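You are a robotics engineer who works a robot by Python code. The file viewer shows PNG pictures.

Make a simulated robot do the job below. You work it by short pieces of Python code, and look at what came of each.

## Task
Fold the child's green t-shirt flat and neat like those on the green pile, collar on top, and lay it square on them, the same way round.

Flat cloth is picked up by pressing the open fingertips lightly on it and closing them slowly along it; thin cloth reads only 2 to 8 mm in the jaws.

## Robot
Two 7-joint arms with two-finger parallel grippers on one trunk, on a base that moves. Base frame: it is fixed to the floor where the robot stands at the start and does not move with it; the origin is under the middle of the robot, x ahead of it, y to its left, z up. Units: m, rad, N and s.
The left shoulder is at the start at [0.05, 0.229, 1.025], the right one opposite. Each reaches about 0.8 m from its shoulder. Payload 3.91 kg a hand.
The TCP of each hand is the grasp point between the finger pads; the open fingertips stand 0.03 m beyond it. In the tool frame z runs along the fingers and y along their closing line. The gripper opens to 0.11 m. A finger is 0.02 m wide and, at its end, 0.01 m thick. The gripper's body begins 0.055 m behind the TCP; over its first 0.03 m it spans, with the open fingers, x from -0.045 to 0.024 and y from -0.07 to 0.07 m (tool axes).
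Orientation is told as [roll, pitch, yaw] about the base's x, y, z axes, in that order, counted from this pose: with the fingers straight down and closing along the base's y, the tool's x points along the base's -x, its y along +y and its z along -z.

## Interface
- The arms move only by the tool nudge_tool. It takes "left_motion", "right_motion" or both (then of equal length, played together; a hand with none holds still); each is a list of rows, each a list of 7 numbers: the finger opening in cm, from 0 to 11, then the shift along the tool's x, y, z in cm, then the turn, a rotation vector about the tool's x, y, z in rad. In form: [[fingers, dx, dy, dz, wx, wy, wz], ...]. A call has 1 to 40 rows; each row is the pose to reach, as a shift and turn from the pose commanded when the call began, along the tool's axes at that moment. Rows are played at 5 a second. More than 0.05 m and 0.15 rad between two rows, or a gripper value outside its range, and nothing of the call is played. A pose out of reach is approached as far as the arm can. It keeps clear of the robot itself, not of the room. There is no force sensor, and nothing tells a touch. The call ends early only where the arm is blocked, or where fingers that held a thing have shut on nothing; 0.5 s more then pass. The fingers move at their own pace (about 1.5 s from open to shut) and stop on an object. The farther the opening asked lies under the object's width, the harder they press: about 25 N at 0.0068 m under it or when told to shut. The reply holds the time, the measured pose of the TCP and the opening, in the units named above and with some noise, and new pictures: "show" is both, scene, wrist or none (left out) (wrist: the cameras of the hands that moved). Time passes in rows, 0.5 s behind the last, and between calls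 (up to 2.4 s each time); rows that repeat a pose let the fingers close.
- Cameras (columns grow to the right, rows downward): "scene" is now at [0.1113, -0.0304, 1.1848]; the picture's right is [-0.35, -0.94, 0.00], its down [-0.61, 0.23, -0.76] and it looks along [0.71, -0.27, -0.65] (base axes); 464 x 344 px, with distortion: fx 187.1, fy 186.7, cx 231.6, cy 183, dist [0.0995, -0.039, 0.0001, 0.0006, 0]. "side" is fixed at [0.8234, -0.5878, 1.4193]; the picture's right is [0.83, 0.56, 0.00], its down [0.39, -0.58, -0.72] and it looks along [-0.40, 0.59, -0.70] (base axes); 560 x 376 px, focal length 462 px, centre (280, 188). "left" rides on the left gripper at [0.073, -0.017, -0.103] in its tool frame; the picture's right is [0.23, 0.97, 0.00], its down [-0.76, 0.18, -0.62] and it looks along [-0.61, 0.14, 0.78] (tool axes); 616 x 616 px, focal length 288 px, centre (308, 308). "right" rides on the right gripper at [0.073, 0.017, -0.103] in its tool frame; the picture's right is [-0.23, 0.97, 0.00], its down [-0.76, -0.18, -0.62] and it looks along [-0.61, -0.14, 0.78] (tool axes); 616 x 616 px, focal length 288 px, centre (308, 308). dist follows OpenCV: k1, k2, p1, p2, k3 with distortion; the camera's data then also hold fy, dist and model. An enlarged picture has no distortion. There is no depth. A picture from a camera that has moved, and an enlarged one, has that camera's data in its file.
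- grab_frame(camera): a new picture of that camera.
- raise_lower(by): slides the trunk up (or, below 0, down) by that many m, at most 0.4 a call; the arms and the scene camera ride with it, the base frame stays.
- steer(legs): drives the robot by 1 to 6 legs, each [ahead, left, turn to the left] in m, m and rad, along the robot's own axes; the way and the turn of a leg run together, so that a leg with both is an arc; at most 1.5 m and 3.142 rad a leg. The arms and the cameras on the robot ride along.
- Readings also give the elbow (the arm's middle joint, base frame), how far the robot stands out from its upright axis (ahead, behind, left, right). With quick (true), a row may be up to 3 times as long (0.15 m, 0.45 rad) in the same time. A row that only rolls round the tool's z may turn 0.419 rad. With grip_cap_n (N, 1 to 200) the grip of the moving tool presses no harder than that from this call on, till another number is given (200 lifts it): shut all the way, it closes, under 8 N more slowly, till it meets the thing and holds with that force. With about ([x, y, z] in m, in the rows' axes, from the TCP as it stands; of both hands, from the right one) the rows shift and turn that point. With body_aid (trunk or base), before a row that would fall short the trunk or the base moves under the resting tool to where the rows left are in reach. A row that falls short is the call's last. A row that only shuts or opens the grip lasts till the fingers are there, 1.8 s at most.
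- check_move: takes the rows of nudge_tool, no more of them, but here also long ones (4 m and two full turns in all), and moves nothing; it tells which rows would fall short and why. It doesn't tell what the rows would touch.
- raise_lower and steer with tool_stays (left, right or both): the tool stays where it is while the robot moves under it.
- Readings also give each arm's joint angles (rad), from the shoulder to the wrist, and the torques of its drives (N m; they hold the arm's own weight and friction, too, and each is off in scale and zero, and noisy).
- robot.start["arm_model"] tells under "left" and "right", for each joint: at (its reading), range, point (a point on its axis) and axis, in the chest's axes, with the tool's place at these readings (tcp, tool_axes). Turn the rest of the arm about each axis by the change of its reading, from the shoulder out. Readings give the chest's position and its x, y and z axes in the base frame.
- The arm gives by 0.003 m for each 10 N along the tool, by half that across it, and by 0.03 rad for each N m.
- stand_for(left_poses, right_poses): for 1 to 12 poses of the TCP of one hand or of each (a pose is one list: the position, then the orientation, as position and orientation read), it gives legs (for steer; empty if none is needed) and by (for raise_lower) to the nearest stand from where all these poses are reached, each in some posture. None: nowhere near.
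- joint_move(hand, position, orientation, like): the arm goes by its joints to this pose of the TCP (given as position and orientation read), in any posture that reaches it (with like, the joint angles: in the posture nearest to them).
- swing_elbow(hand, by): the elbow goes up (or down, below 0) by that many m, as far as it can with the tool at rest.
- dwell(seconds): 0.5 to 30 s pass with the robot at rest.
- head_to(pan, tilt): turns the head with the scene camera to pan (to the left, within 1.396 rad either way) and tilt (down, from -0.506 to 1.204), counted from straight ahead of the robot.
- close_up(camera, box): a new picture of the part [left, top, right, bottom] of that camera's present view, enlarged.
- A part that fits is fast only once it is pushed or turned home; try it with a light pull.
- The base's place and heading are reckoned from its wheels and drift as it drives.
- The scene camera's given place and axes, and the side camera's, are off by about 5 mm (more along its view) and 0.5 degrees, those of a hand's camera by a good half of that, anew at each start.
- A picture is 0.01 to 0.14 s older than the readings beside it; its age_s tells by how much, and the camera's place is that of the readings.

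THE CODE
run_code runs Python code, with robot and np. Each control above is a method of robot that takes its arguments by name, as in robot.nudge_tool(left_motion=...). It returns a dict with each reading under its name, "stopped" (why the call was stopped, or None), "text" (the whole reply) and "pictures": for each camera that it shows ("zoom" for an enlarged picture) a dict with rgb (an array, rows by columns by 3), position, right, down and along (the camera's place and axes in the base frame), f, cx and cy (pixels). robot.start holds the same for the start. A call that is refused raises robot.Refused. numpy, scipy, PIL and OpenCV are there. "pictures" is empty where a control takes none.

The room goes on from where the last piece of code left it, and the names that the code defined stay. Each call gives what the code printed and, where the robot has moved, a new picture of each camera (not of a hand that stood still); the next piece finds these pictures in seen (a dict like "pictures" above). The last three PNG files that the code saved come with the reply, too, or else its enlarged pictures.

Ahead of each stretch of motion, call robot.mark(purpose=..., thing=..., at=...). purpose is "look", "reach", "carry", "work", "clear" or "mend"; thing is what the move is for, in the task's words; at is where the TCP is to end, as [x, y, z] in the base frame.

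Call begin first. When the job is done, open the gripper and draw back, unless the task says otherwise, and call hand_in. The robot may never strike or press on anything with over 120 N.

Request:
begin()

```text
The code runs in /workdir/runs/start0.
clock: 0.0
left_position: [0.4459, 0.0921, 1.037]
left_orientation: [0.002, 0.0, 0.01]
left_gripper_width: 0.11
left_joint angles: [2.124, 0.454, -1.686, 1.545, -1.077, 1.717, -2.033]
left_joint torques: [11.44, 0.34, 5.94, -3.04, 0.05, 0.15, -0.01]
left_elbow: [0.296, 0.3473, 1.174]
right_position: [0.3341, -0.2521, 0.9897]
right_orientation: [-0.005, 0.001, -0.009]
right_gripper_width: 0.11
right_joint angles: [2.309, 1.103, -1.848, 2.154, -1.087, 1.723, -2.093]
right_joint torques: [7.69, -4.48, 5.48, -2.01, 0.06, 0.01, 0.02]
right_elbow: [0.1699, -0.497, 1.1273]
trunk travel left (down, up): [-0.245, 0.258]
robot x, y, heading: [0.0003, -0.0, -0.007]
stands out: [0.49, 0.3, 0.41, 0.56]
chest position: [0.0001, 0.0001, 1.0248]
chest axes: [[1.0, 0.0, 0.0], [0.0, 1.0, 0.0], [0.0, 0.0, 1.0]]
head pan, tilt: [-0.356, 0.705]
at 0 s; pictures: scene, right, left, side
```

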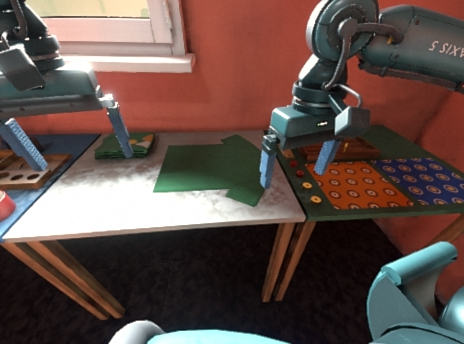

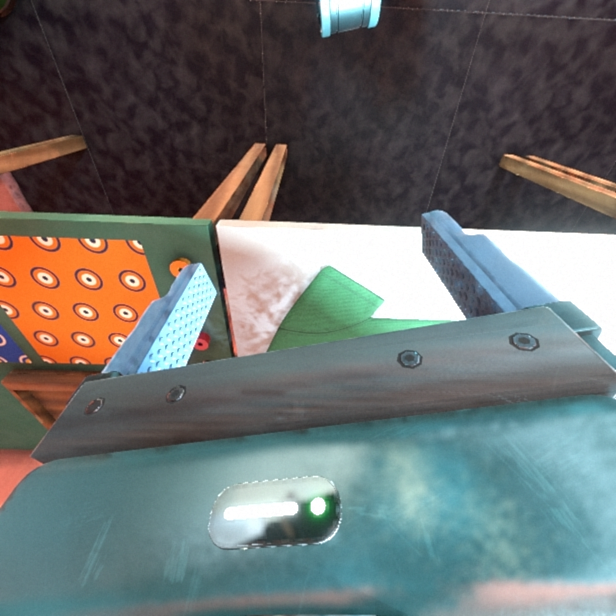

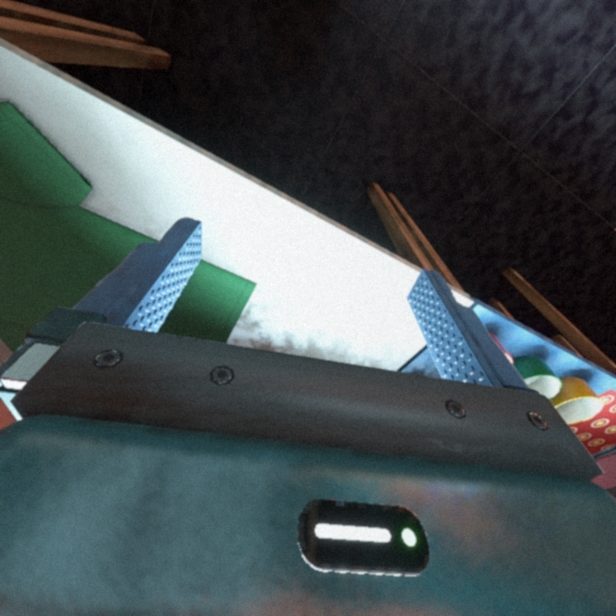

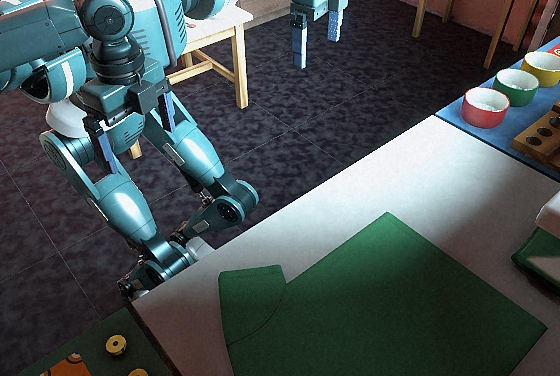

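```python
import numpy as np, cv2, json
from PIL import Image
S=robot.start
print(S.keys())
for k,p in S['pictures'].items():
    print(k,{a:(b if a!='rgb' else b.shape) for a,b in p.items()})
print(json.dumps(S['arm_model'],default=lambda x:np.array(x).tolist()))
z1=robot.close_up(camera='scene',box=[80,110,180,185])
z2=robot.close_up(camera='scene',box=[140,105,300,225])
print(z1['text'])
Image.fromarray(z1['pictures']['zoom']['rgb']).save('z1.png')
Image.fromarray(z2['pictures']['zoom']['rgb']).save('z2.png')
```

```text
dict_keys(['stopped', 'text', 'clock', 'left_position', 'left_orientation', 'left_gripper_width', 'left_joint angles', 'left_joint torques', 'left_elbow', 'right_position', 'right_orientation', 'right_gripper_width', 'right_joint angles', 'right_joint torques', 'right_elbow', 'trunk travel left (down, up)', 'robot x, y, heading', 'stands out', 'chest position', 'chest axes', 'head pan, tilt', 'pictures', 'arm_model'])
scene {'position': array([ 0.1113, -0.0304,  1.1848]), 'right': array([-0.348 , -0.9375,  0.    ]), 'down': array([-0.607 ,  0.2253, -0.7621]), 'along': array([ 0.7145, -0.2652, -0.6475]), 'f': 187.1, 'cx': 231.6, 'cy': 183.0, 'fy': 186.7, 'dist': array([ 0.0995, -0.039 ,  0.0001,  0.0006,  0.    ]), 'model': 'radial', 'age_s': 0.052, 'rgb': (344, 464, 3)}
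right {'position': array([ 0.2626, -0.2326,  1.092 ]), 'right': array([ 0.2357,  0.9719, -0.0057]), 'down': array([ 0.7611, -0.1808,  0.6228]), 'along': array([ 0.6043, -0.1512, -0.7823]), 'f': 288.4, 'cx': 308.0, 'cy': 308.0, 'age_s': 0.045, 'rgb': (616, 616, 3)}
left {'position': array([0.3725, 0.0743, 1.1396]), 'right': array([-0.238 ,  0.9712,  0.0011]), 'down': array([0.7592, 0.1855, 0.6238]), 'along': array([ 0.6058,  0.1492, -0.7816]), 'f': 288.4, 'cx': 308.0, 'cy': 308.0, 'age_s': 0.054, 'rgb': (616, 616, 3)}
side {'position': array([ 0.8234, -0.5878,  1.4193]), 'right': array([0.828 , 0.5608, 0.    ]), 'down': array([ 0.3916, -0.5782, -0.7158]), 'along': array([-0.4014,  0.5927, -0.6983]), 'f': 461.9, 'cx': 280.0, 'cy': 188.0, 'age_s': 0.087, 'rgb': (376, 560, 3)}
{"left": {"at": [2.12494, 0.45344, -1.68564, 1.54392, -1.07757, 1.71758, -2.03296], "range": [[-1.15192, 2.96706], [-0.40143, 2.56563], [-2.56563, 2.56563], [0.03491, 2.51327], [-2.86234, 2.86234], [-2.00713, 2.00713], [-3.00197, 3.00197]], "point": [[0.05, 0.1646, 0.0], [0.05, 0.229, 0.0], [0.1211, 0.2697, 0.044], [0.2956, 0.3469, 0.1493], [0.3539, 0.2716, 0.1725], [0.4458, 0.0919, 0.2019], [0.4458, 0.092, 0.1469]], "axis": [[0.0, -1.0, 0.0], [-0.5262, 0.0, 0.8504], [-0.7644, -0.4381, -0.473], [0.48, 0.103, -0.8712], [-0.4507, 0.881, -0.1442], [0.8902, 0.4556, 0.0008], [0.0002, -0.0022, 1.0]], "slides": [false, false, false, false, false, false, false], "tcp": [0.4458, 0.0923, 0.0119], "tool_axes": [[-0.9999, -0.0108, 0.0002], [-0.0108, 0.9999, 0.0022], [-0.0002, 0.0022, -1.0]]}, "right": {"at": [2.30977, 1.10287, -1.84883, 2.15304, -1.08734, 1.72281, -2.09282], "range": [[-1.15192, 2.96706], [-0.40143, 2.56563], [-2.56563, 2.56563], [0.03491, 2.51327], [-2.86234, 2.86234], [-2.00713, 2.00713], [-3.00197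, 3.00197]], "point": [[0.05, -0.1646, 0.0], [0.05, -0.229, 0.0], [0.081, -0.312, 0.0282], [0.1697, -0.497, 0.1017], [0.2324, -0.4253, 0.1249], [0.3346, -0.2512, 0.1548], [0.3345, -0.2515, 0.0998]], "axis": [[0.0, -1.0, 0.0], [0.6735, 0.0, -0.7392], [0.3334, -0.8925, 0.3038], [-0.4666, 0.1238, 0.8758], [0.501, 0.853, 0.1464], [-0.8623, 0.5064, -0.0001], [-0.0025, -0.0045, -1.0]], "slides": [false, false, false, false, false, false, false], "tcp": [0.3341, -0.2521, -0.0352], "tool_axes": [[-1.0, 0.009, 0.0024], [0.009, 0.9999, -0.0045], [-0.0025, -0.0045, -1.0]]}}
4.72 times; it has an f, cx and cy of its own
at 0 s; pictures: z1.png, z2.png
```

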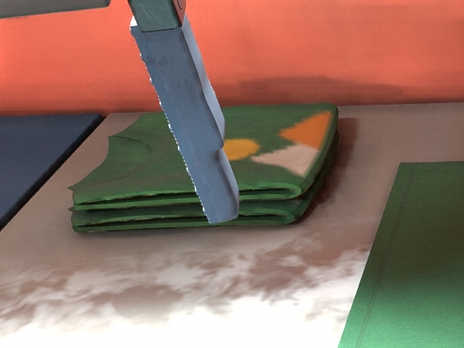

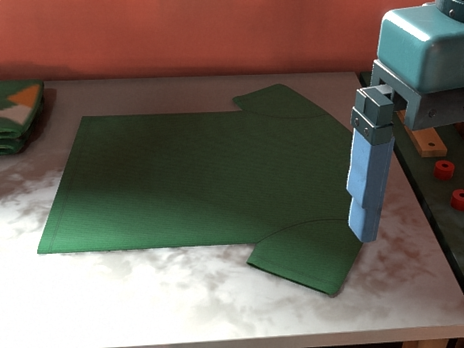

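```python
def save(p,name,scale=1):
    im=Image.fromarray(p['rgb'])
    if scale!=1: im=im.resize((int(im.width*scale),int(im.height*scale)),Image.LANCZOS)
    im.save(name)
def ray(p,u,v):
    if p.get('dist') is not None and np.any(p['dist']):
        K=np.array([[p['f'],0,p['cx']],[0,p.get('fy',p['f']),p['cy']],[0,0,1]])
        x,y=cv2.undistortPoints(np.array([[[u,v]]],float),K,np.array(p['dist'],float))[0,0]
    else:
        x=(u-p['cx'])/p['f'];y=(v-p['cy'])/p.get('fy',p['f'])
    d=np.array(p['along'])+x*np.array(p['right'])+y*np.array(p['down'])
    return np.array(p['position'],float),d/np.linalg.norm(d)
def onz(p,u,v,z):
    o,d=ray(p,u,v);return o+d*(z-o[2])/d[2]
def proj(p,X):
    X=np.atleast_2d(X)-np.array(p['position'])
    c=np.stack([X@np.array(p['right']),X@np.array(p['down']),X@np.array(p['along'])],1)
    x=c[:,0]/c[:,2];y=c[:,1]/c[:,2]
    if p.get('dist') is not None and np.any(p['dist']):
        k1,k2,p1,p2,k3=p['dist'];r2=x*x+y*y;f=1+k1*r2+k2*r2*r2+k3*r2**3
        x,y=x*f+2*p1*x*y+p2*(r2+2*x*x),y*f+p1*(r2+2*y*y)+2*p2*x*y
    return np.stack([p['cx']+p['f']*x,p['cy']+p.get('fy',p['f'])*y],1)
def tri(*obs):
    A=np.zeros((3,3));b=np.zeros(3);R=[]
    for p,u,v in obs:
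        o,d=ray(p,u,v);M=np.eye(3)-np.outer(d,d);A+=M;b+=M@o;R.append((o,M))
    X=np.linalg.solve(A,b)
    return X,[round(float(np.linalg.norm(M@(X-o))),4) for o,M in R]
np.set_printoptions(precision=4,suppress=True,linewidth=150)
P0=S['pictures']
Z1=z1['pictures']['zoom'];Z2=z2['pictures']['zoom']
print({a:b for a,b in Z2.items() if a!='rgb'})
Z3=robot.close_up(camera='side',box=[200,190,420,376])['pictures']['zoom']
Z4=robot.close_up(camera='side',box=[440,170,560,376])['pictures']['zoom']
save(Z3,'z3.png',2);save(Z4,'z4.png',2);save(Z2,'z2.png',2)
```

```text
{'position': array([ 0.1113, -0.0304,  1.1848]), 'right': array([-0.348 , -0.9375,  0.    ]), 'down': array([-0.607 ,  0.2253, -0.7621]), 'along': array([ 0.7145, -0.2652, -0.6475]), 'f': 547.8, 'cx': 264.5, 'cy': 225.3, 'age_s': 0.052}
at 0 s; pictures: z3.png, z4.png, z2.png
```

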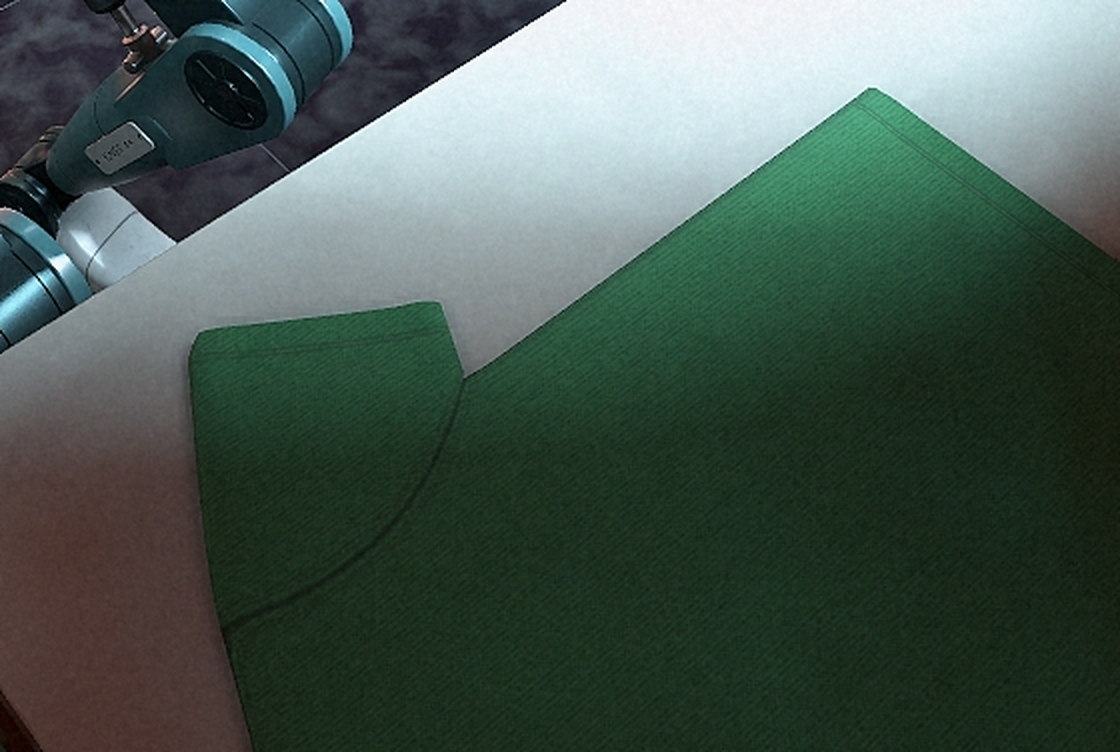

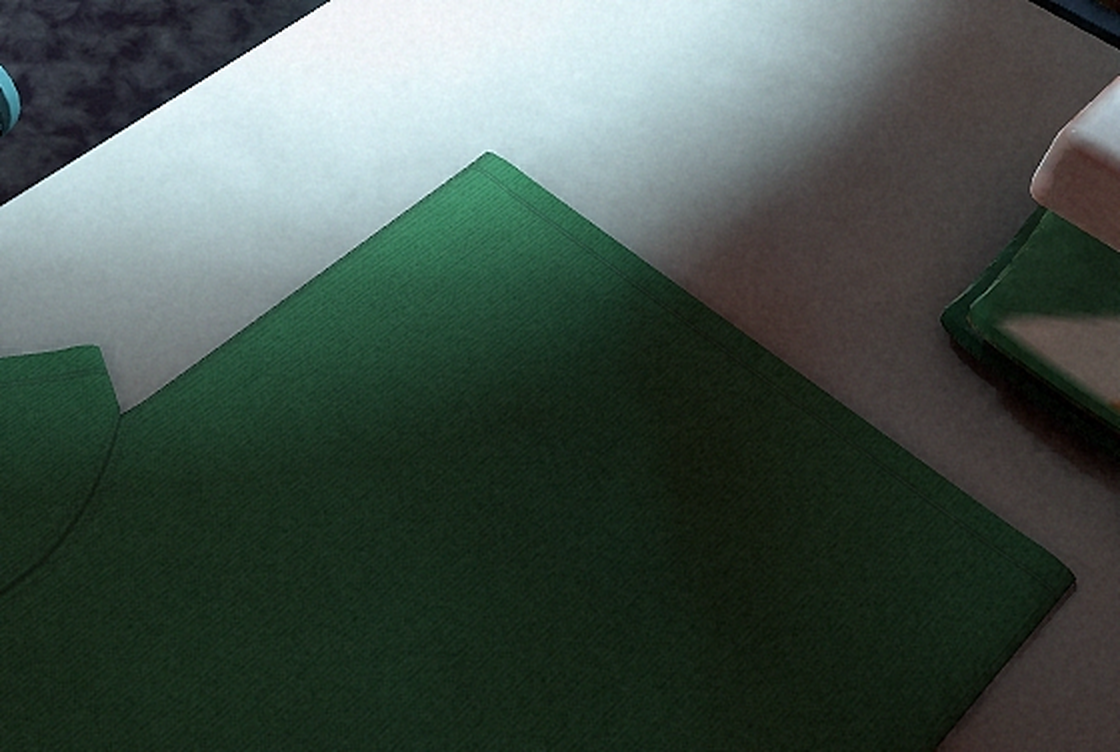

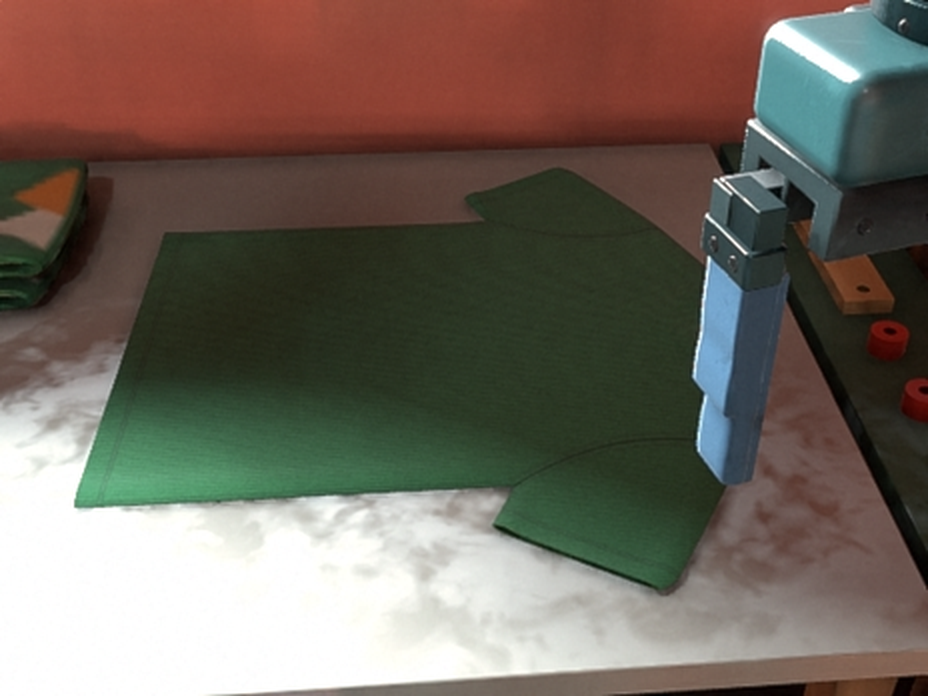

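```python
pairs={'hemN':((76,506),(871,88)),'pitN':((512,487),(464,378)),'cuffN_low':((494,526),(440,302)),'cuffN_top':((668,590),(196,335))}
for k,(a,b) in pairs.items():
    print(k,tri((Z2,a[0]/2,a[1]/2),(Z3,b[0]/2,b[1]/2)))
print('hemF',tri((Z2,163/2,233/2),(Z4,1076/2,578/2)))
print('hemN',tri((Z2,76/2,506/2),(Z4,489/2,152/2)))
print('tablecorner R', tri((P0['scene'],306,219),(P0['side'],130,302),(P0['right'],217,221)))
print('tablecorner L', tri((P0['scene'],2,238),(P0['side'],434,115)))
print('cuff top', tri((Z2,668/2,590/2),(Z3,98,167),(P0['right'],328,265),(P0['left'],6,100)))
print('cuff low', tri((Z2,494/2,526/2),(Z3,220,151),(P0['right'],384,300),(P0['left'],93,188)))
print('hemN', tri((Z2,76/2,506/2),(Z3,871/2,44),(P0['left'],256,283)))
```

```text
hemN (array([0.6481, 0.0555, 0.7386]), [0.0014, 0.0014])
pitN (array([ 0.5753, -0.1956,  0.7356]), [0.004, 0.004])
cuffN_low (array([ 0.5448, -0.1719,  0.7392]), [0.0023, 0.0023])
cuffN_top (array([ 0.4658, -0.2459,  0.7377]), [0.0026, 0.0026])
hemF (array([ 0.9727, -0.0291,  0.7337]), [0.0023, 0.0023])
hemN (array([0.6484, 0.0557, 0.7387]), [0.0011, 0.0011])
tablecorner R (array([ 0.3751, -0.3764,  0.7313]), [0.0081, 0.0026, 0.0061])
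tablecorner L (array([0.6051, 0.4285, 0.7372]), [0.0005, 0.0005])
cuff top (array([ 0.4683, -0.2498,  0.7392]), [0.006, 0.0032, 0.0058, 0.004])
cuff low (array([ 0.548 , -0.1764,  0.7394]), [0.0059, 0.004, 0.0077, 0.0038])
hemN (array([0.649 , 0.0547, 0.7397]), [0.0018, 0.0019, 0.002])
at 0 s; pictures: none, as the robot has not moved
```

```python
# table frame: U along the table to the right, V away from the robot
A=np.array([0.6051,0.4285]);B=np.array([0.3751,-0.3764])
e=(B-A)/np.linalg.norm(B-A);print('edge dir',np.degrees(np.arctan2(e[1],e[0])), np.linalg.norm(B-A))
def ortho(p,z,xr,yr,res=0.001,ang=0.0,org=(0,0),grid=0.05):
    # picture: up = +a (ahead), left = +b ; frame rotated by ang about org
    a=np.arange(xr[1],xr[0],-res);b=np.arange(yr[1],yr[0],-res)
    Bm,Am=np.meshgrid(b,a)
    c,s=np.cos(ang),np.sin(ang)
    X=np.stack([org[0]+c*Am-s*Bm,org[1]+s*Am+c*Bm,np.full_like(Am,z)],-1).reshape(-1,3)
    uv=proj(p,X).reshape(len(a),len(b),2).astype(np.float32)
    dep=((X-np.array(p['position']))@np.array(p['along'])).reshape(len(a),len(b))
    uv[dep<0.01]=-1
    im=cv2.remap(np.ascontiguousarray(p['rgb']),uv[...,0],uv[...,1],cv2.INTER_CUBIC)
    im=(255*(im/255.)**0.7).astype(np.uint8)
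    if grid:
        ov=im.copy()
        for g in np.arange(np.ceil(xr[0]/grid)*grid,xr[1],grid):
            r=int(round((xr[1]-g)/res));cv2.line(ov,(0,r),(len(b),r),(255,255,0),1)
        for g in np.arange(np.ceil(yr[0]/grid)*grid,yr[1],grid):
            r=int(round((yr[1]-g)/res));cv2.line(ov,(r,0),(r,len(a)),(255,255,0),1)
        im=cv2.addWeighted(ov,0.3,im,0.7,0)
        for g in np.arange(np.ceil(xr[0]/grid)*grid,xr[1],grid):
            r=int(round((xr[1]-g)/res));cv2.putText(im,'%.2f'%g,(0,r),0,0.4,(0,255,255),1)
        for g in np.arange(np.ceil(yr[0]/grid)*grid,yr[1],grid):
            r=int(round((yr[1]-g)/res));cv2.putText(im,'%.2f'%g,(r-14,10),0,0.4,(0,255,255),1)
    return im
ang=np.arctan2(e[1],e[0])+np.pi/2;print(ang)
Z5=robot.close_up(camera='scene',box=[80,100,320,250])['pictures']['zoom']
Image.fromarray(ortho(Z5,0.737,(0.42,1.1),(-0.35,0.65),ang=ang)).save('o1.png')
Image.fromarray(ortho(P0['side'],0.737,(0.42,1.1),(-0.35,0.65),ang=ang)).save('o2.png')
save(Z1,'z1.png',2.5)
```

```text
edge dir -105.94727620807848 0.8371164853232792
-0.27833247655592586
at 0 s; pictures: o1.png, o2.png, z1.png
```

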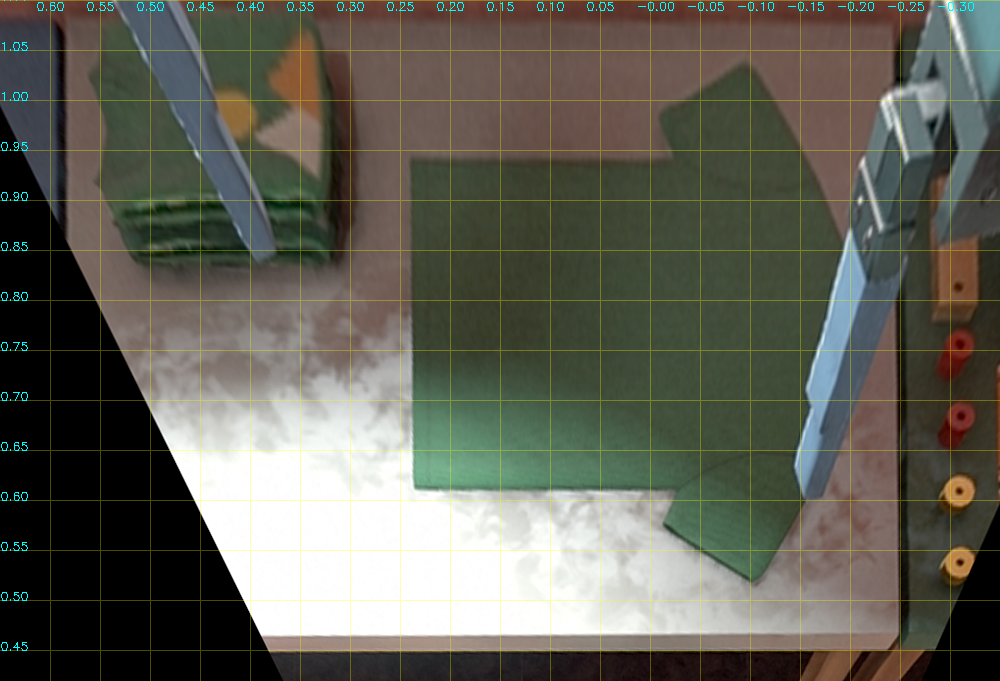

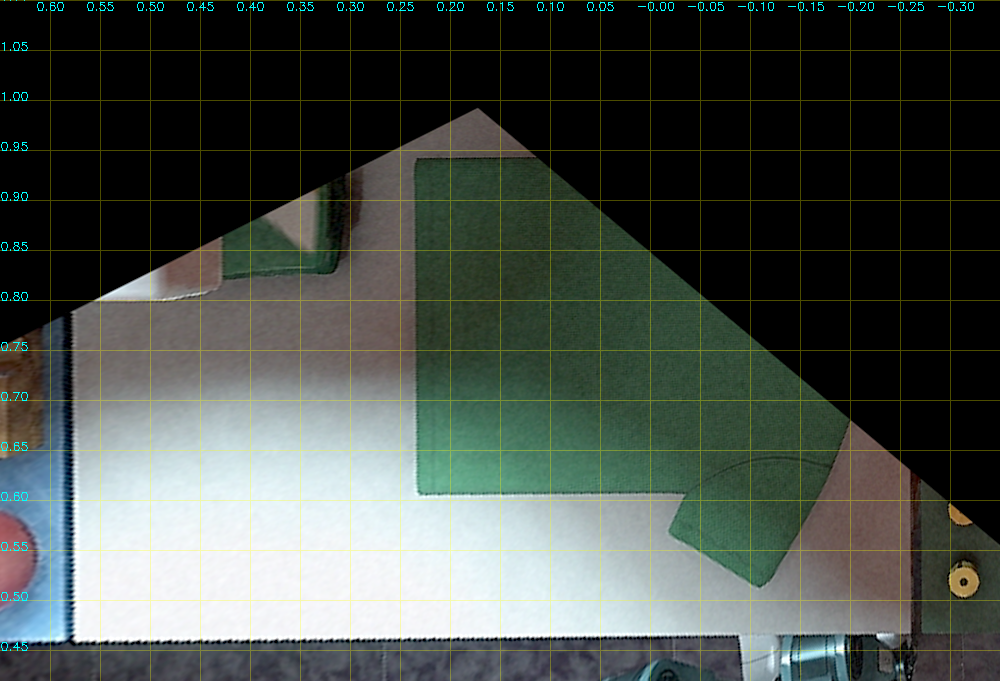

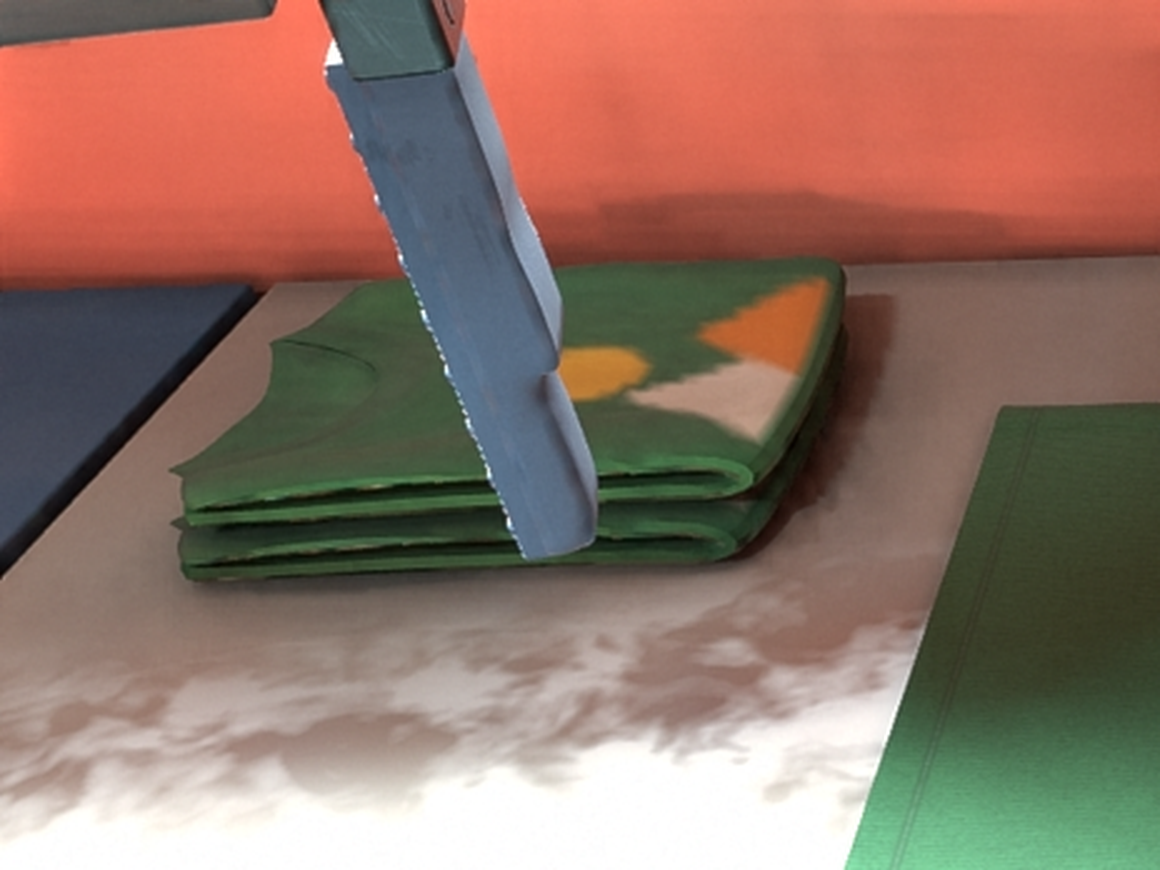

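```python
from scipy.spatial.transform import Rotation as Rot
ANG=-0.2783
RT=Rot.from_euler('z',ANG).as_matrix()
def W(a,b,z): return RT@np.array([a,b,z])
def T(X): return RT.T@np.array(X)
R0=np.diag([-1.,1,-1])
def R_of(rpy): return Rot.from_euler('xyz',rpy).as_matrix()@R0
def rpy_of(R): return Rot.from_matrix(R@R0.T).as_euler('xyz')
Z6=robot.close_up(camera='scene',box=[130,20,230,95])['pictures']['zoom']
Z7=robot.close_up(camera='side',box=[0,0,330,330])['pictures']['zoom']
save(Z6,'z6.png',2);save(Z7,'z7.png',2)
def Rt(yaw,ta=0,tb=0):
    # yaw in the table frame; ta>0: fingers point away from the robot; tb>0: fingers point left
    return RT@Rot.from_euler('x',tb).as_matrix()@Rot.from_euler('y',-ta).as_matrix()@Rot.from_euler('z',yaw).as_matrix()@R0
def pose(a,b,z,R): return list(W(a,b,z))+list(rpy_of(R))
for ta in (0,0.3,0.6):
    r=robot.stand_for(left_poses=[pose(0.93,0.215,0.765,Rt(0,ta)),pose(0.62,0.215,0.765,Rt(0,0.3))],right_poses=[pose(1.0,-0.07,0.765,Rt(0,ta)),pose(0.55,-0.07,0.765,Rt(0,0.3))])
    print(ta,r['text'])
```

```text
0 legs: None
by: None
0.3 legs: None
by: None
0.6 legs: None
by: None
at 0 s; pictures: scene, side, z6.png, z7.png
```

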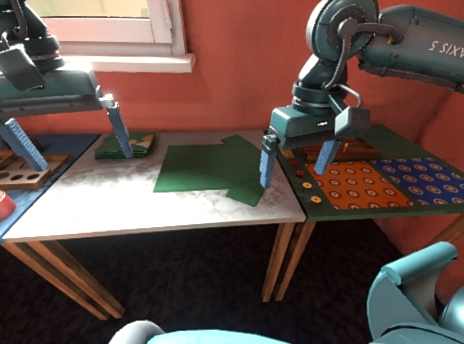

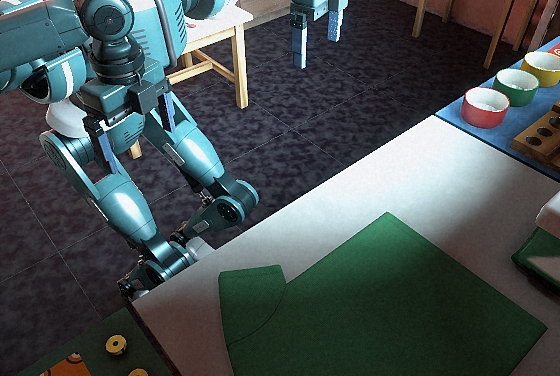

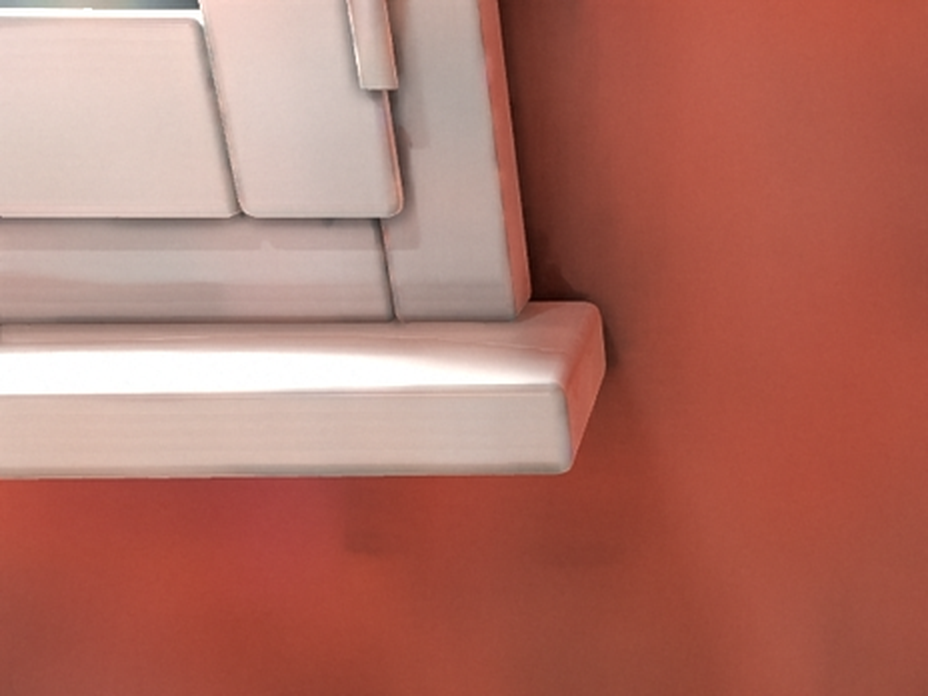

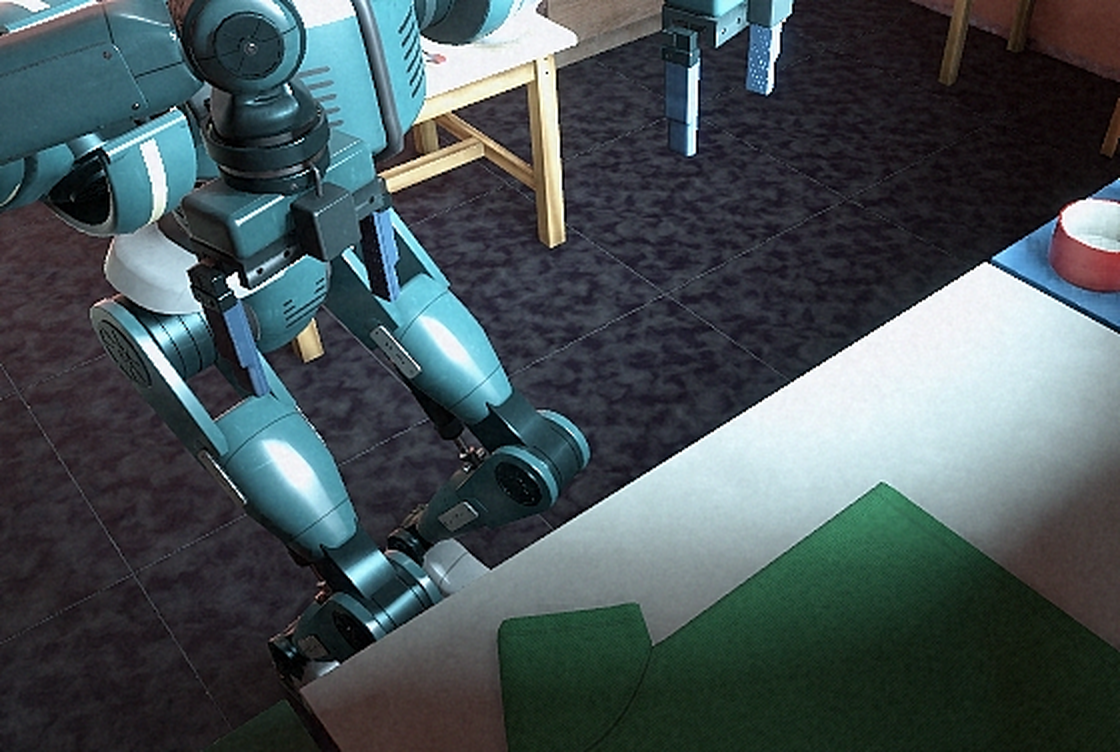

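```python
print('sill', T(tri((Z6,567/2,390/2),(Z4,1062/2,128/2))[0]), tri((Z6,567/2,390/2),(Z4,1062/2,128/2))[1])
print('sill', T(tri((Z6,569/2,472/2),(Z4,1033/2,195/2))[0]), tri((Z6,569/2,472/2),(Z4,1033/2,195/2))[1])
for a in (0.7,0.8,0.85,0.9,0.95,1.0):
  for ta in (0,0.5):
    r=robot.stand_for(right_poses=[pose(a,-0.07,0.765,Rt(0,ta))])
    s=r['text'].replace('\n',' ')
    if r.get('legs'):
        x=np.zeros(2);h=-0.007
        for l in r['legs']:
            x+=np.array([[np.cos(h),-np.sin(h)],[np.sin(h),np.cos(h)]])@np.array(l[:2]);h+=l[2]
        s+=str(T([x[0],x[1],0]))+str(h-ANG)
    print(a,ta,s)
```

```text
sill [0.8761 0.0793 1.0728] [0.002, 0.002]
sill [0.8781 0.0815 1.0457] [0.0009, 0.0009]
0.7 0 legs: [[0.15, 0.0, 0.0]] by: 0.0[0.1445 0.0402 0.    ]0.2713
0.7 0.5 legs: [[0.075, 0.0, 0.0]] by: 0.0[0.0723 0.0201 0.    ]0.2713
0.8 0 legs: [[0.225, 0.0, 0.0]] by: 0.0[0.2168 0.0603 0.    ]0.2713
0.8 0.5 legs: [[0.15, 0.0, 0.0]] by: 0.0[0.1445 0.0402 0.    ]0.2713
0.85 0 legs: [[0.3, 0.0, 0.0]] by: 0.0[0.289  0.0804 0.    ]0.2713
0.85 0.5 legs: [[0.225, 0.0, 0.0]] by: 0.0[0.2168 0.0603 0.    ]0.2713
0.9 0 legs: [[0.3, 0.075, 0.0], [0.0, 0.0, 0.262]] by: 0.0[0.2689 0.1527 0.    ]0.5333
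0.9 0.5 legs: [[0.225, -0.075, 0.0]] by: 0.0[ 0.2369 -0.012   0.    ]0.2713
0.95 0 legs: [[0.225, -0.075, 0.0], [0.0, 0.0, 1.047]] by: 0.0[ 0.2369 -0.012   0.    ]1.3183
0.95 0.5 legs: [[0.3, 0.0, 0.0]] by: 0.0[0.289  0.0804 0.    ]0.2713
1.0 0 legs: [[0.3, 0.0, 0.0], [0.0, 0.0, 1.047]] by: -0.2[0.289  0.0804 0.    ]1.3183
1.0 0.5 legs: [[0.3, 0.075, 0.0], [0.0, 0.0, 0.262]] by: 0.0[0.2689 0.1527 0.    ]0.5333
at 0 s; pictures: scene, side
```

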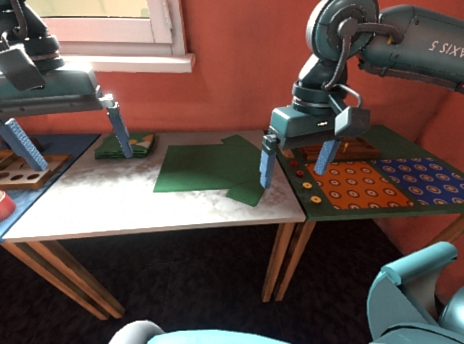

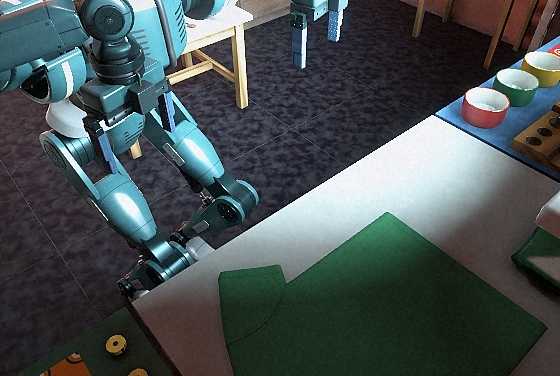

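```python
for nm,(u,v),z in [('back top',(598,303),1.073),('front top',(567,390),1.073),('back bottom',(606,368),1.046),('front bottom',(569,472),1.046),('frame',(520,318),1.073)]:
    print(nm,T(onz(Z6,u/2,v/2,z)))
print('table back', T(onz(Z2,710/2,144/2,0.735)), T(onz(Z1,275/2.5,283/2.5,0.735)))
AM=S['arm_model']
def fk(hand,q,full=False):
    m=AM[hand];R=np.eye(3);t=np.zeros(3);pts=[];axs=[]
    for i in range(7):
        p=np.array(m['point'][i]);a=np.array(m['axis'][i]);a=a/np.linalg.norm(a)
        pts.append(R@p+t);axs.append(R@a)
        Ri=Rot.from_rotvec(a*(q[i]-m['at'][i])).as_matrix()
        t=R@(p-Ri@p)+t;R=R@Ri
    x=R@np.array(m['tcp'])+t;Rr=R@np.array(m['tool_axes']).T
    return (x,Rr,np.array(pts),np.array(axs)) if full else (x,Rr)
for h in ('left','right'):
    x,Rr,pts,axs=fk(h,S[h+'_joint angles'],True)
    print(x,Rr,np.linalg.norm(pts[3]-pts[1]),np.linalg.norm(pts[5]-pts[3]),np.linalg.norm(x-pts[5]))
    for e in (0.035,0.2,0.4,0.6):
        q=np.array(S[h+'_joint angles']);q[3]=e
        pts=fk(h,q,True)[2];print(e,np.linalg.norm(pts[5]-pts[1]))
Z8=robot.close_up(camera='side',box=[490,180,560,300])['pictures']['zoom']
save(Z8,'z8.png',2)
```

```text
back top [1.0871 0.0811 1.073 ]
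front top [0.8645 0.0768 1.073 ]
back bottom [1.1026 0.0818 1.046 ]
front bottom [0.8725 0.0804 1.046 ]
frame [1.0431 0.1112 1.073 ]
table back [ 1.0764 -0.2445  0.735 ] [1.0839 0.5847 0.735 ]
[0.4456 0.0923 0.0113] [[-0.9999 -0.0104 -0.0016]
 [-0.0104  0.9999  0.0019]
 [ 0.0017  0.0019 -1.    ]] 0.31066100475073516 0.3005857616020286 0.19000042105229137
0.035 0.6105435022281622
0.2 0.6108827235807667
0.4 0.6057262124445117
0.6 0.5945191949446085
[ 0.3338 -0.252  -0.0353] [[-1.      0.0078 -0.003 ]
 [ 0.0078  0.9999 -0.0046]
 [ 0.0029 -0.0046 -1.    ]] 0.31063640893682637 0.3007145832552485 0.19000278945605
0.035 0.6106469715151231
0.2 0.6109873378000915
0.4 0.6058312138062342
0.6 0.5946234823398604
at 0 s; pictures: z8.png
```

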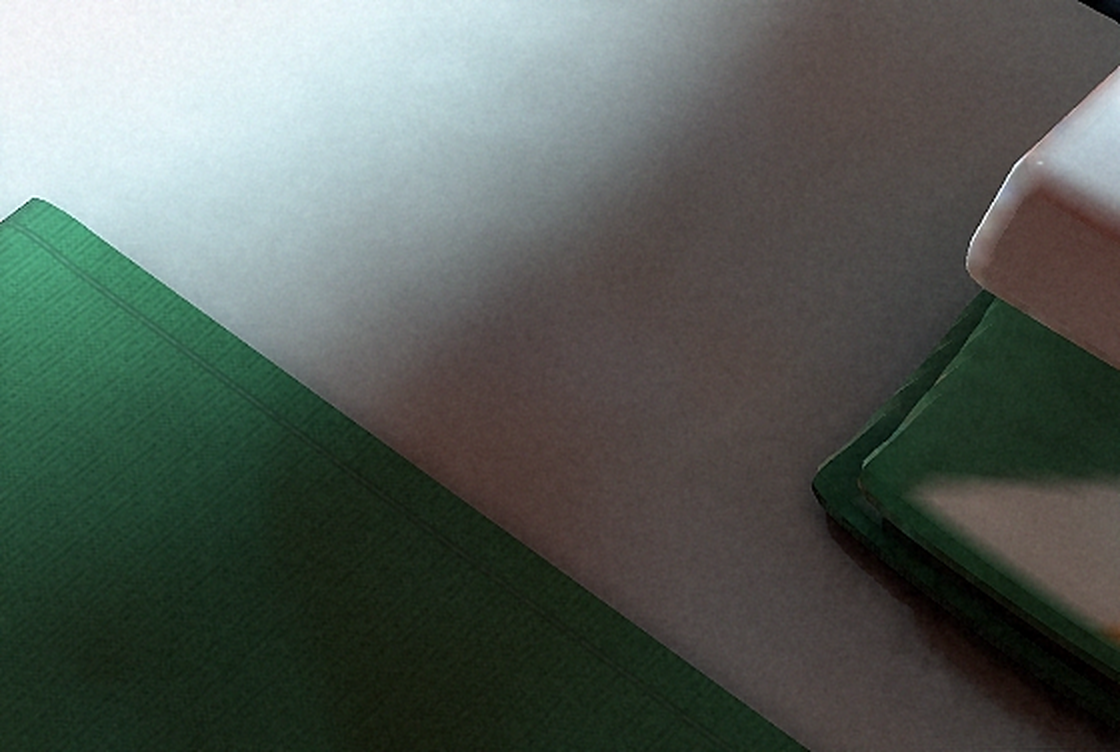

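```python
for nm,a,b in [('top near right',(750,472),(862,470)),('low near right',(738,545),(815,485)),('print corner',(762,443),(908,488))]:
    X,r=tri((Z1,a[0]/2.5,a[1]/2.5),(Z8,b[0]/2,b[1]/2));print(nm,T(X),r)
for z in (0.775,0.785):
  for nm,(u,v) in dict(NR=(750,465),FR=(838,263),NL=(188,505),neckN=(170,470),neckF=(272,342),FL=(358,285),white=(762,443),orange=(826,279),sunr=(650,368)).items():
    print(z,nm,T(onz(Z1,u/2.5,v/2.5,z)))
print('bottom NL',T(onz(Z1,186/2.5,578/2.5,0.736)),'bottom NR',T(onz(Z1,725/2.5,560/2.5,0.736)))
```

```text
top near right [0.8403 0.3037 0.7686] [0.0007, 0.0007]
low near right [0.8302 0.3123 0.7442] [0.0007, 0.0007]
print corner [0.8527 0.3017 0.7738] [0.0001, 0.0001]
0.775 NR [0.835  0.3012 0.775 ]
0.775 FR [0.9987 0.3073 0.775 ]
0.775 NL [0.8223 0.4903 0.775 ]
0.775 neckN [0.8474 0.5075 0.775 ]
0.775 neckF [0.945  0.5123 0.775 ]
0.775 FL [0.9933 0.4983 0.775 ]
0.775 white [0.8505 0.3009 0.775 ]
0.775 orange [0.9841 0.3088 0.775 ]
0.775 sunr [0.9119 0.3584 0.775 ]
0.785 NR [0.8174 0.2938 0.785 ]
0.785 FR [0.9772 0.2998 0.785 ]
0.785 NL [0.8051 0.4783 0.785 ]
0.785 neckN [0.8296 0.4951 0.785 ]
0.785 neckF [0.9247 0.4999 0.785 ]
0.785 FL [0.9718 0.4861 0.785 ]
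0.785 white [0.8326 0.2936 0.785 ]
0.785 orange [0.9629 0.3013 0.785 ]
0.785 sunr [0.8925 0.3497 0.785 ]
bottom NL [0.8373 0.5146 0.736 ] bottom NR [0.8344 0.3211 0.736 ]
at 0 s; pictures: none, as the robot has not moved
```

```python
from scipy.optimize import least_squares
def ik(hand,x,R,q0,wq=0.002):
    rg=np.array(AM[hand]['range']);q0=np.clip(np.array(q0,float),rg[:,0]+0.02,rg[:,1]-0.02)
    def f(q):
        xx,RR=fk(hand,q)
        return np.r_[xx-x,0.2*Rot.from_matrix(RR@R.T).as_rotvec(),wq*(q-q0)]
    s=least_squares(f,q0,bounds=(rg[:,0]+0.01,rg[:,1]-0.01))
    return s.x,np.linalg.norm(s.fun[:6])
def test(hand,seq,base,zc,q0):
    q=np.array(q0)
    for a,b,z,yaw,ta in seq:
        x=np.array([a-base[0],b-base[1],z-zc]);R=RT.T@Rt(yaw,ta)
        q,e=ik(hand,x,R,q)
        pts=fk(hand,q,True)[2]
        print(hand,(a,b,z,round(yaw,2),ta),'err %.4f'%e,np.round(q,2),'elbow',np.round(pts[3]+[base[0],base[1],zc],2))
for yaw,dq in ((0,0),(np.pi,np.pi)):
    for h,seq in (('left',[(0.63,0.2,0.765,yaw,0.5),(0.69,0.18,0.82,yaw,0),(0.76,0.18,0.775,yaw,-0.6),(0.93,0.2,0.765,yaw,0.2),(0.79,0.18,0.77,yaw,0.9)]),
                  ('right',[(0.55,-0.1,0.765,yaw,0.35),(0.69,-0.08,0.88,yaw,0),(0.835,-0.08,0.775,yaw,-0.45),(1.0,-0.1,0.765,yaw,0.45),(0.71,-0.08,0.77,yaw,0.9)])):
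        q0=np.array(S[h+'_joint angles']);q0[6]+=dq
        test(h,seq,(0.28,0.07),1.025,q0)
```

```text
left (0.63, 0.2, 0.765, 0, 0.5) err 0.0001 [ 1.55  0.71 -1.97  2.43 -2.39  1.44 -1.28] elbow [0.58 0.49 1.01]
left (0.69, 0.18, 0.82, 0, 0) err 0.0000 [ 1.58  0.63 -1.63  1.93 -1.58  1.52 -1.83] elbow [0.59 0.46 1.03]
left (0.76, 0.18, 0.775, 0, -0.6) err 0.0001 [ 1.4   0.26 -1.56  0.97 -1.29  1.89 -2.38] elbow [0.63 0.36 0.97]
left (0.93, 0.2, 0.765, 0, 0.2) err 0.0000 [ 1.47  0.23 -1.65  0.82 -1.69  1.27 -2.52] elbow [0.63 0.35 0.99]
left (0.79, 0.18, 0.77, 0, 0.9) err 0.0001 [ 1.24  0.64 -1.66  2.01 -2.85  1.35 -1.56] elbow [0.58 0.47 0.94]
right (0.55, -0.1, 0.765, 0, 0.35) err 0.0362 [ 1.5   0.82 -1.92  2.5  -2.16  1.47 -1.37] elbow [ 0.55 -0.37  1.  ]
right (0.69, -0.08, 0.88, 0, 0) err 0.0000 [ 1.68  0.75 -1.55  1.97 -1.46  1.63 -1.92] elbow [ 0.57 -0.35  1.05]
right (0.835, -0.08, 0.775, 0, -0.45) err 0.0002 [ 1.44  0.14 -1.6   0.55 -1.42  1.85 -2.71] elbow [ 0.64 -0.18  0.99]
right (1.0, -0.1, 0.765, 0, 0.45) err 0.0000 [ 1.44  0.18 -1.66  0.56 -1.74  1.   -2.68] elbow [ 0.64 -0.19  0.98]
right (0.71, -0.08, 0.77, 0, 0.9) err 0.0005 [ 1.75  0.62 -2.34  2.32 -2.85  1.35 -1.01] elbow [ 0.59 -0.33  1.06]
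left (0.63, 0.2, 0.765, 3.14, 0.5) err 0.0001 [ 1.55  0.71 -1.97  2.43 -2.39  1.44  1.86] elbow [0.58 0.49 1.01]
left (0.69, 0.18, 0.82, 3.14, 0) err 0.0000 [ 1.58  0.62 -1.63  1.93 -1.58  1.52  1.31] elbow [0.59 0.46 1.03]
left (0.76, 0.18, 0.775, 3.14, -0.6) err 0.0001 [ 1.4   0.26 -1.56  0.97 -1.29  1.89  0.76] elbow [0.63 0.36 0.97]
left (0.93, 0.2, 0.765, 3.14, 0.2) err 0.0000 [ 1.47  0.23 -1.65  0.82 -1.69  1.27  0.62] elbow [0.63 0.35 0.99]
left (0.79, 0.18, 0.77, 3.14, 0.9) err 0.0001 [ 1.24  0.64 -1.66  2.01 -2.85  1.36  1.58] elbow [0.58 0.47 0.94]
right (0.55, -0.1, 0.765, 3.14, 0.35) err 0.0363 [ 1.5   0.82 -1.92  2.5  -2.16  1.47  1.77] elbow [ 0.55 -0.37  1.  ]
right (0.69, -0.08, 0.88, 3.14, 0) err 0.0000 [ 1.68  0.75 -1.55  1.97 -1.46  1.63  1.22] elbow [ 0.57 -0.35  1.05]
right (0.835, -0.08, 0.775, 3.14, -0.45) err 0.0002 [ 1.44  0.14 -1.6   0.55 -1.42  1.85  0.43] elbow [ 0.64 -0.18  0.99]
right (1.0, -0.1, 0.765, 3.14, 0.45) err 0.0000 [ 1.44  0.18 -1.66  0.57 -1.74  1.    0.46] elbow [ 0.64 -0.19  0.98]
right (0.71, -0.08, 0.77, 3.14, 0.9) err 0.0005 [ 1.75  0.62 -2.34  2.32 -2.85  1.35  2.14] elbow [ 0.59 -0.33  1.06]
at 0 s; pictures: none, as the robot has not moved
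```

```python
robot.mark(purpose='reach',thing='green t-shirt',at=list(W(0.63,0.2,0.765)))
r=robot.steer(legs=[[0.288,0.012,-0.271]])
print(r['text'])
r=robot.head_to(pan=0.0,tilt=0.85)
print(r['text'])
```

```text
clock: 2.2
left_position: [0.7458, -0.0583, 1.0369]
left_orientation: [0.002, 0.0, -0.256]
left_gripper_width: 0.11
left_joint angles: [2.124, 0.454, -1.686, 1.545, -1.077, 1.717, -2.033]
left_joint torques: [11.7, 0.88, 5.93, -3.13, 0.0, 0.12, 0.0]
left_elbow: [0.6682, 0.227, 1.174]
right_position: [0.547, -0.3611, 0.9895]
right_orientation: [-0.005, 0.003, -0.277]
right_gripper_width: 0.11
right_joint angles: [2.309, 1.103, -1.848, 2.154, -1.087, 1.723, -2.093]
right_joint torques: [8.03, -4.35, 5.77, -1.76, -0.02, 0.06, 0.05]
right_elbow: [0.323, -0.5533, 1.127]
trunk travel left (down, up): [-0.245, 0.258]
robot x, y, heading: [0.2898, -0.0285, -0.271]
stands out: [0.49, 0.3, 0.41, 0.56]
chest position: [0.2916, -0.0291, 1.0249]
chest axes: [[0.9643, -0.265, -0.0002], [0.265, 0.9643, 0.0], [0.0002, -0.0001, 1.0]]
head pan, tilt: [-0.356, 0.705]
clock: 3.5
left_position: [0.7463, -0.0584, 1.037]
left_orientation: [0.002, 0.0, -0.258]
left_gripper_width: 0.11
left_joint angles: [2.124, 0.454, -1.686, 1.545, -1.077, 1.717, -2.033]
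left_joint torques: [11.1, -0.18, 5.95, -3.01, -0.05, 0.13, 0.06]
left_elbow: [0.669, 0.2269, 1.174]
right_position: [0.5473, -0.3612, 0.9896]
right_orientation: [-0.005, 0.002, -0.277]
right_gripper_width: 0.11
right_joint angles: [2.309, 1.103, -1.848, 2.154, -1.087, 1.723, -2.093]
right_joint torques: [8.18, -4.46, 5.76, -1.93, 0.03, 0.03, 0.03]
right_elbow: [0.3238, -0.5539, 1.127]
trunk travel left (down, up): [-0.245, 0.258]
robot x, y, heading: [0.2903, -0.0286, -0.271]
stands out: [0.49, 0.3, 0.41, 0.56]
chest position: [0.292, -0.0291, 1.0249]
chest axes: [[0.9642, -0.2651, 0.0], [0.2651, 0.9642, 0.0], [0.0, 0.0, 1.0]]
head pan, tilt: [0.0, 0.85]
at 3 s; pictures: scene, right, left, side
```

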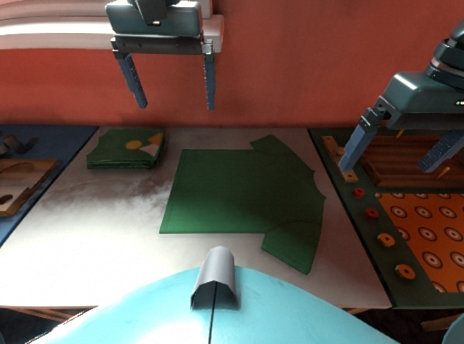

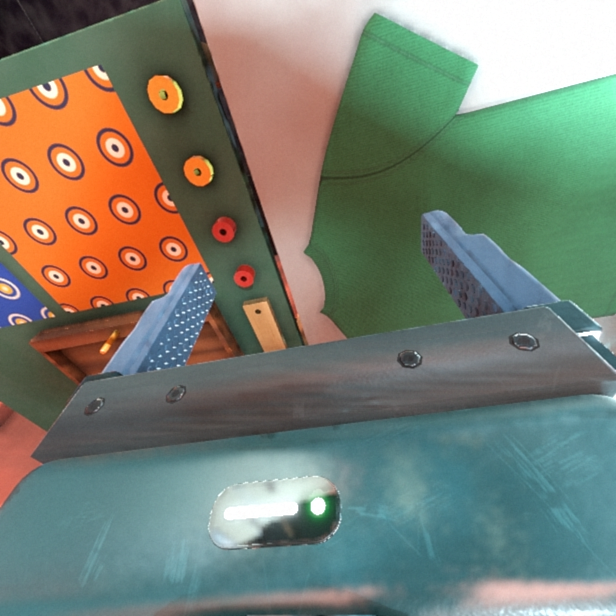

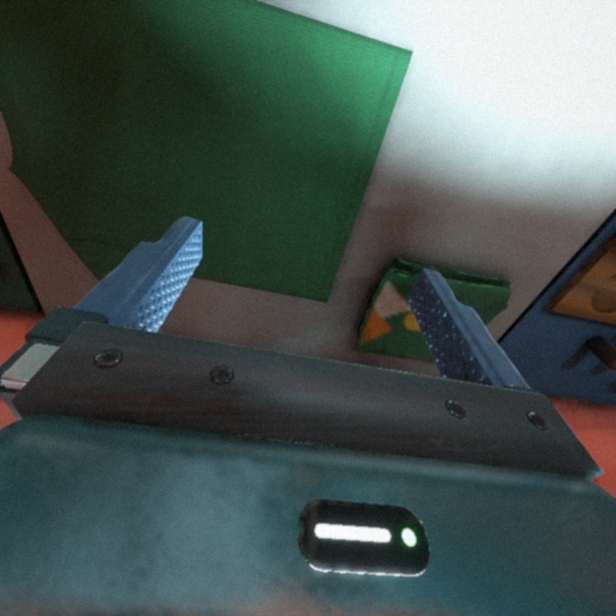

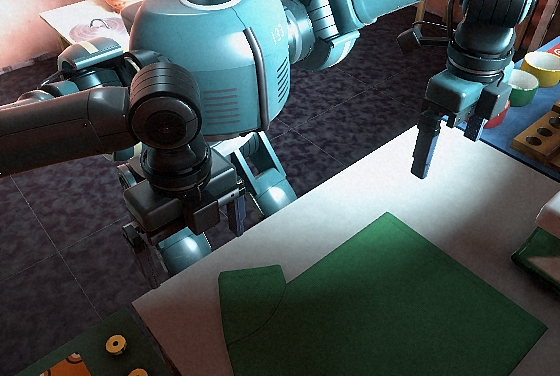

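```python
P1=dict(seen)
ZA=robot.close_up(camera='scene',box=[150,125,340,280])['pictures']['zoom']
ZP=robot.close_up(camera='scene',box=[80,115,175,180])['pictures']['zoom']
def O(p,z=0.737,xr=(0.45,1.1),yr=(-0.3,0.35),res=0.001): return ortho(p,z,xr,yr,res=res,ang=ANG)
Image.fromarray(np.hstack([O(ZA),O(P1['right'])])).save('o1.png')
Image.fromarray(np.hstack([O(P1['left'],yr=(-0.25,0.6))])).save('o2.png')
save(ZP,'zp.png',2.5)
```

```text
at 3 s; pictures: o1.png, o2.png, zp.png
```

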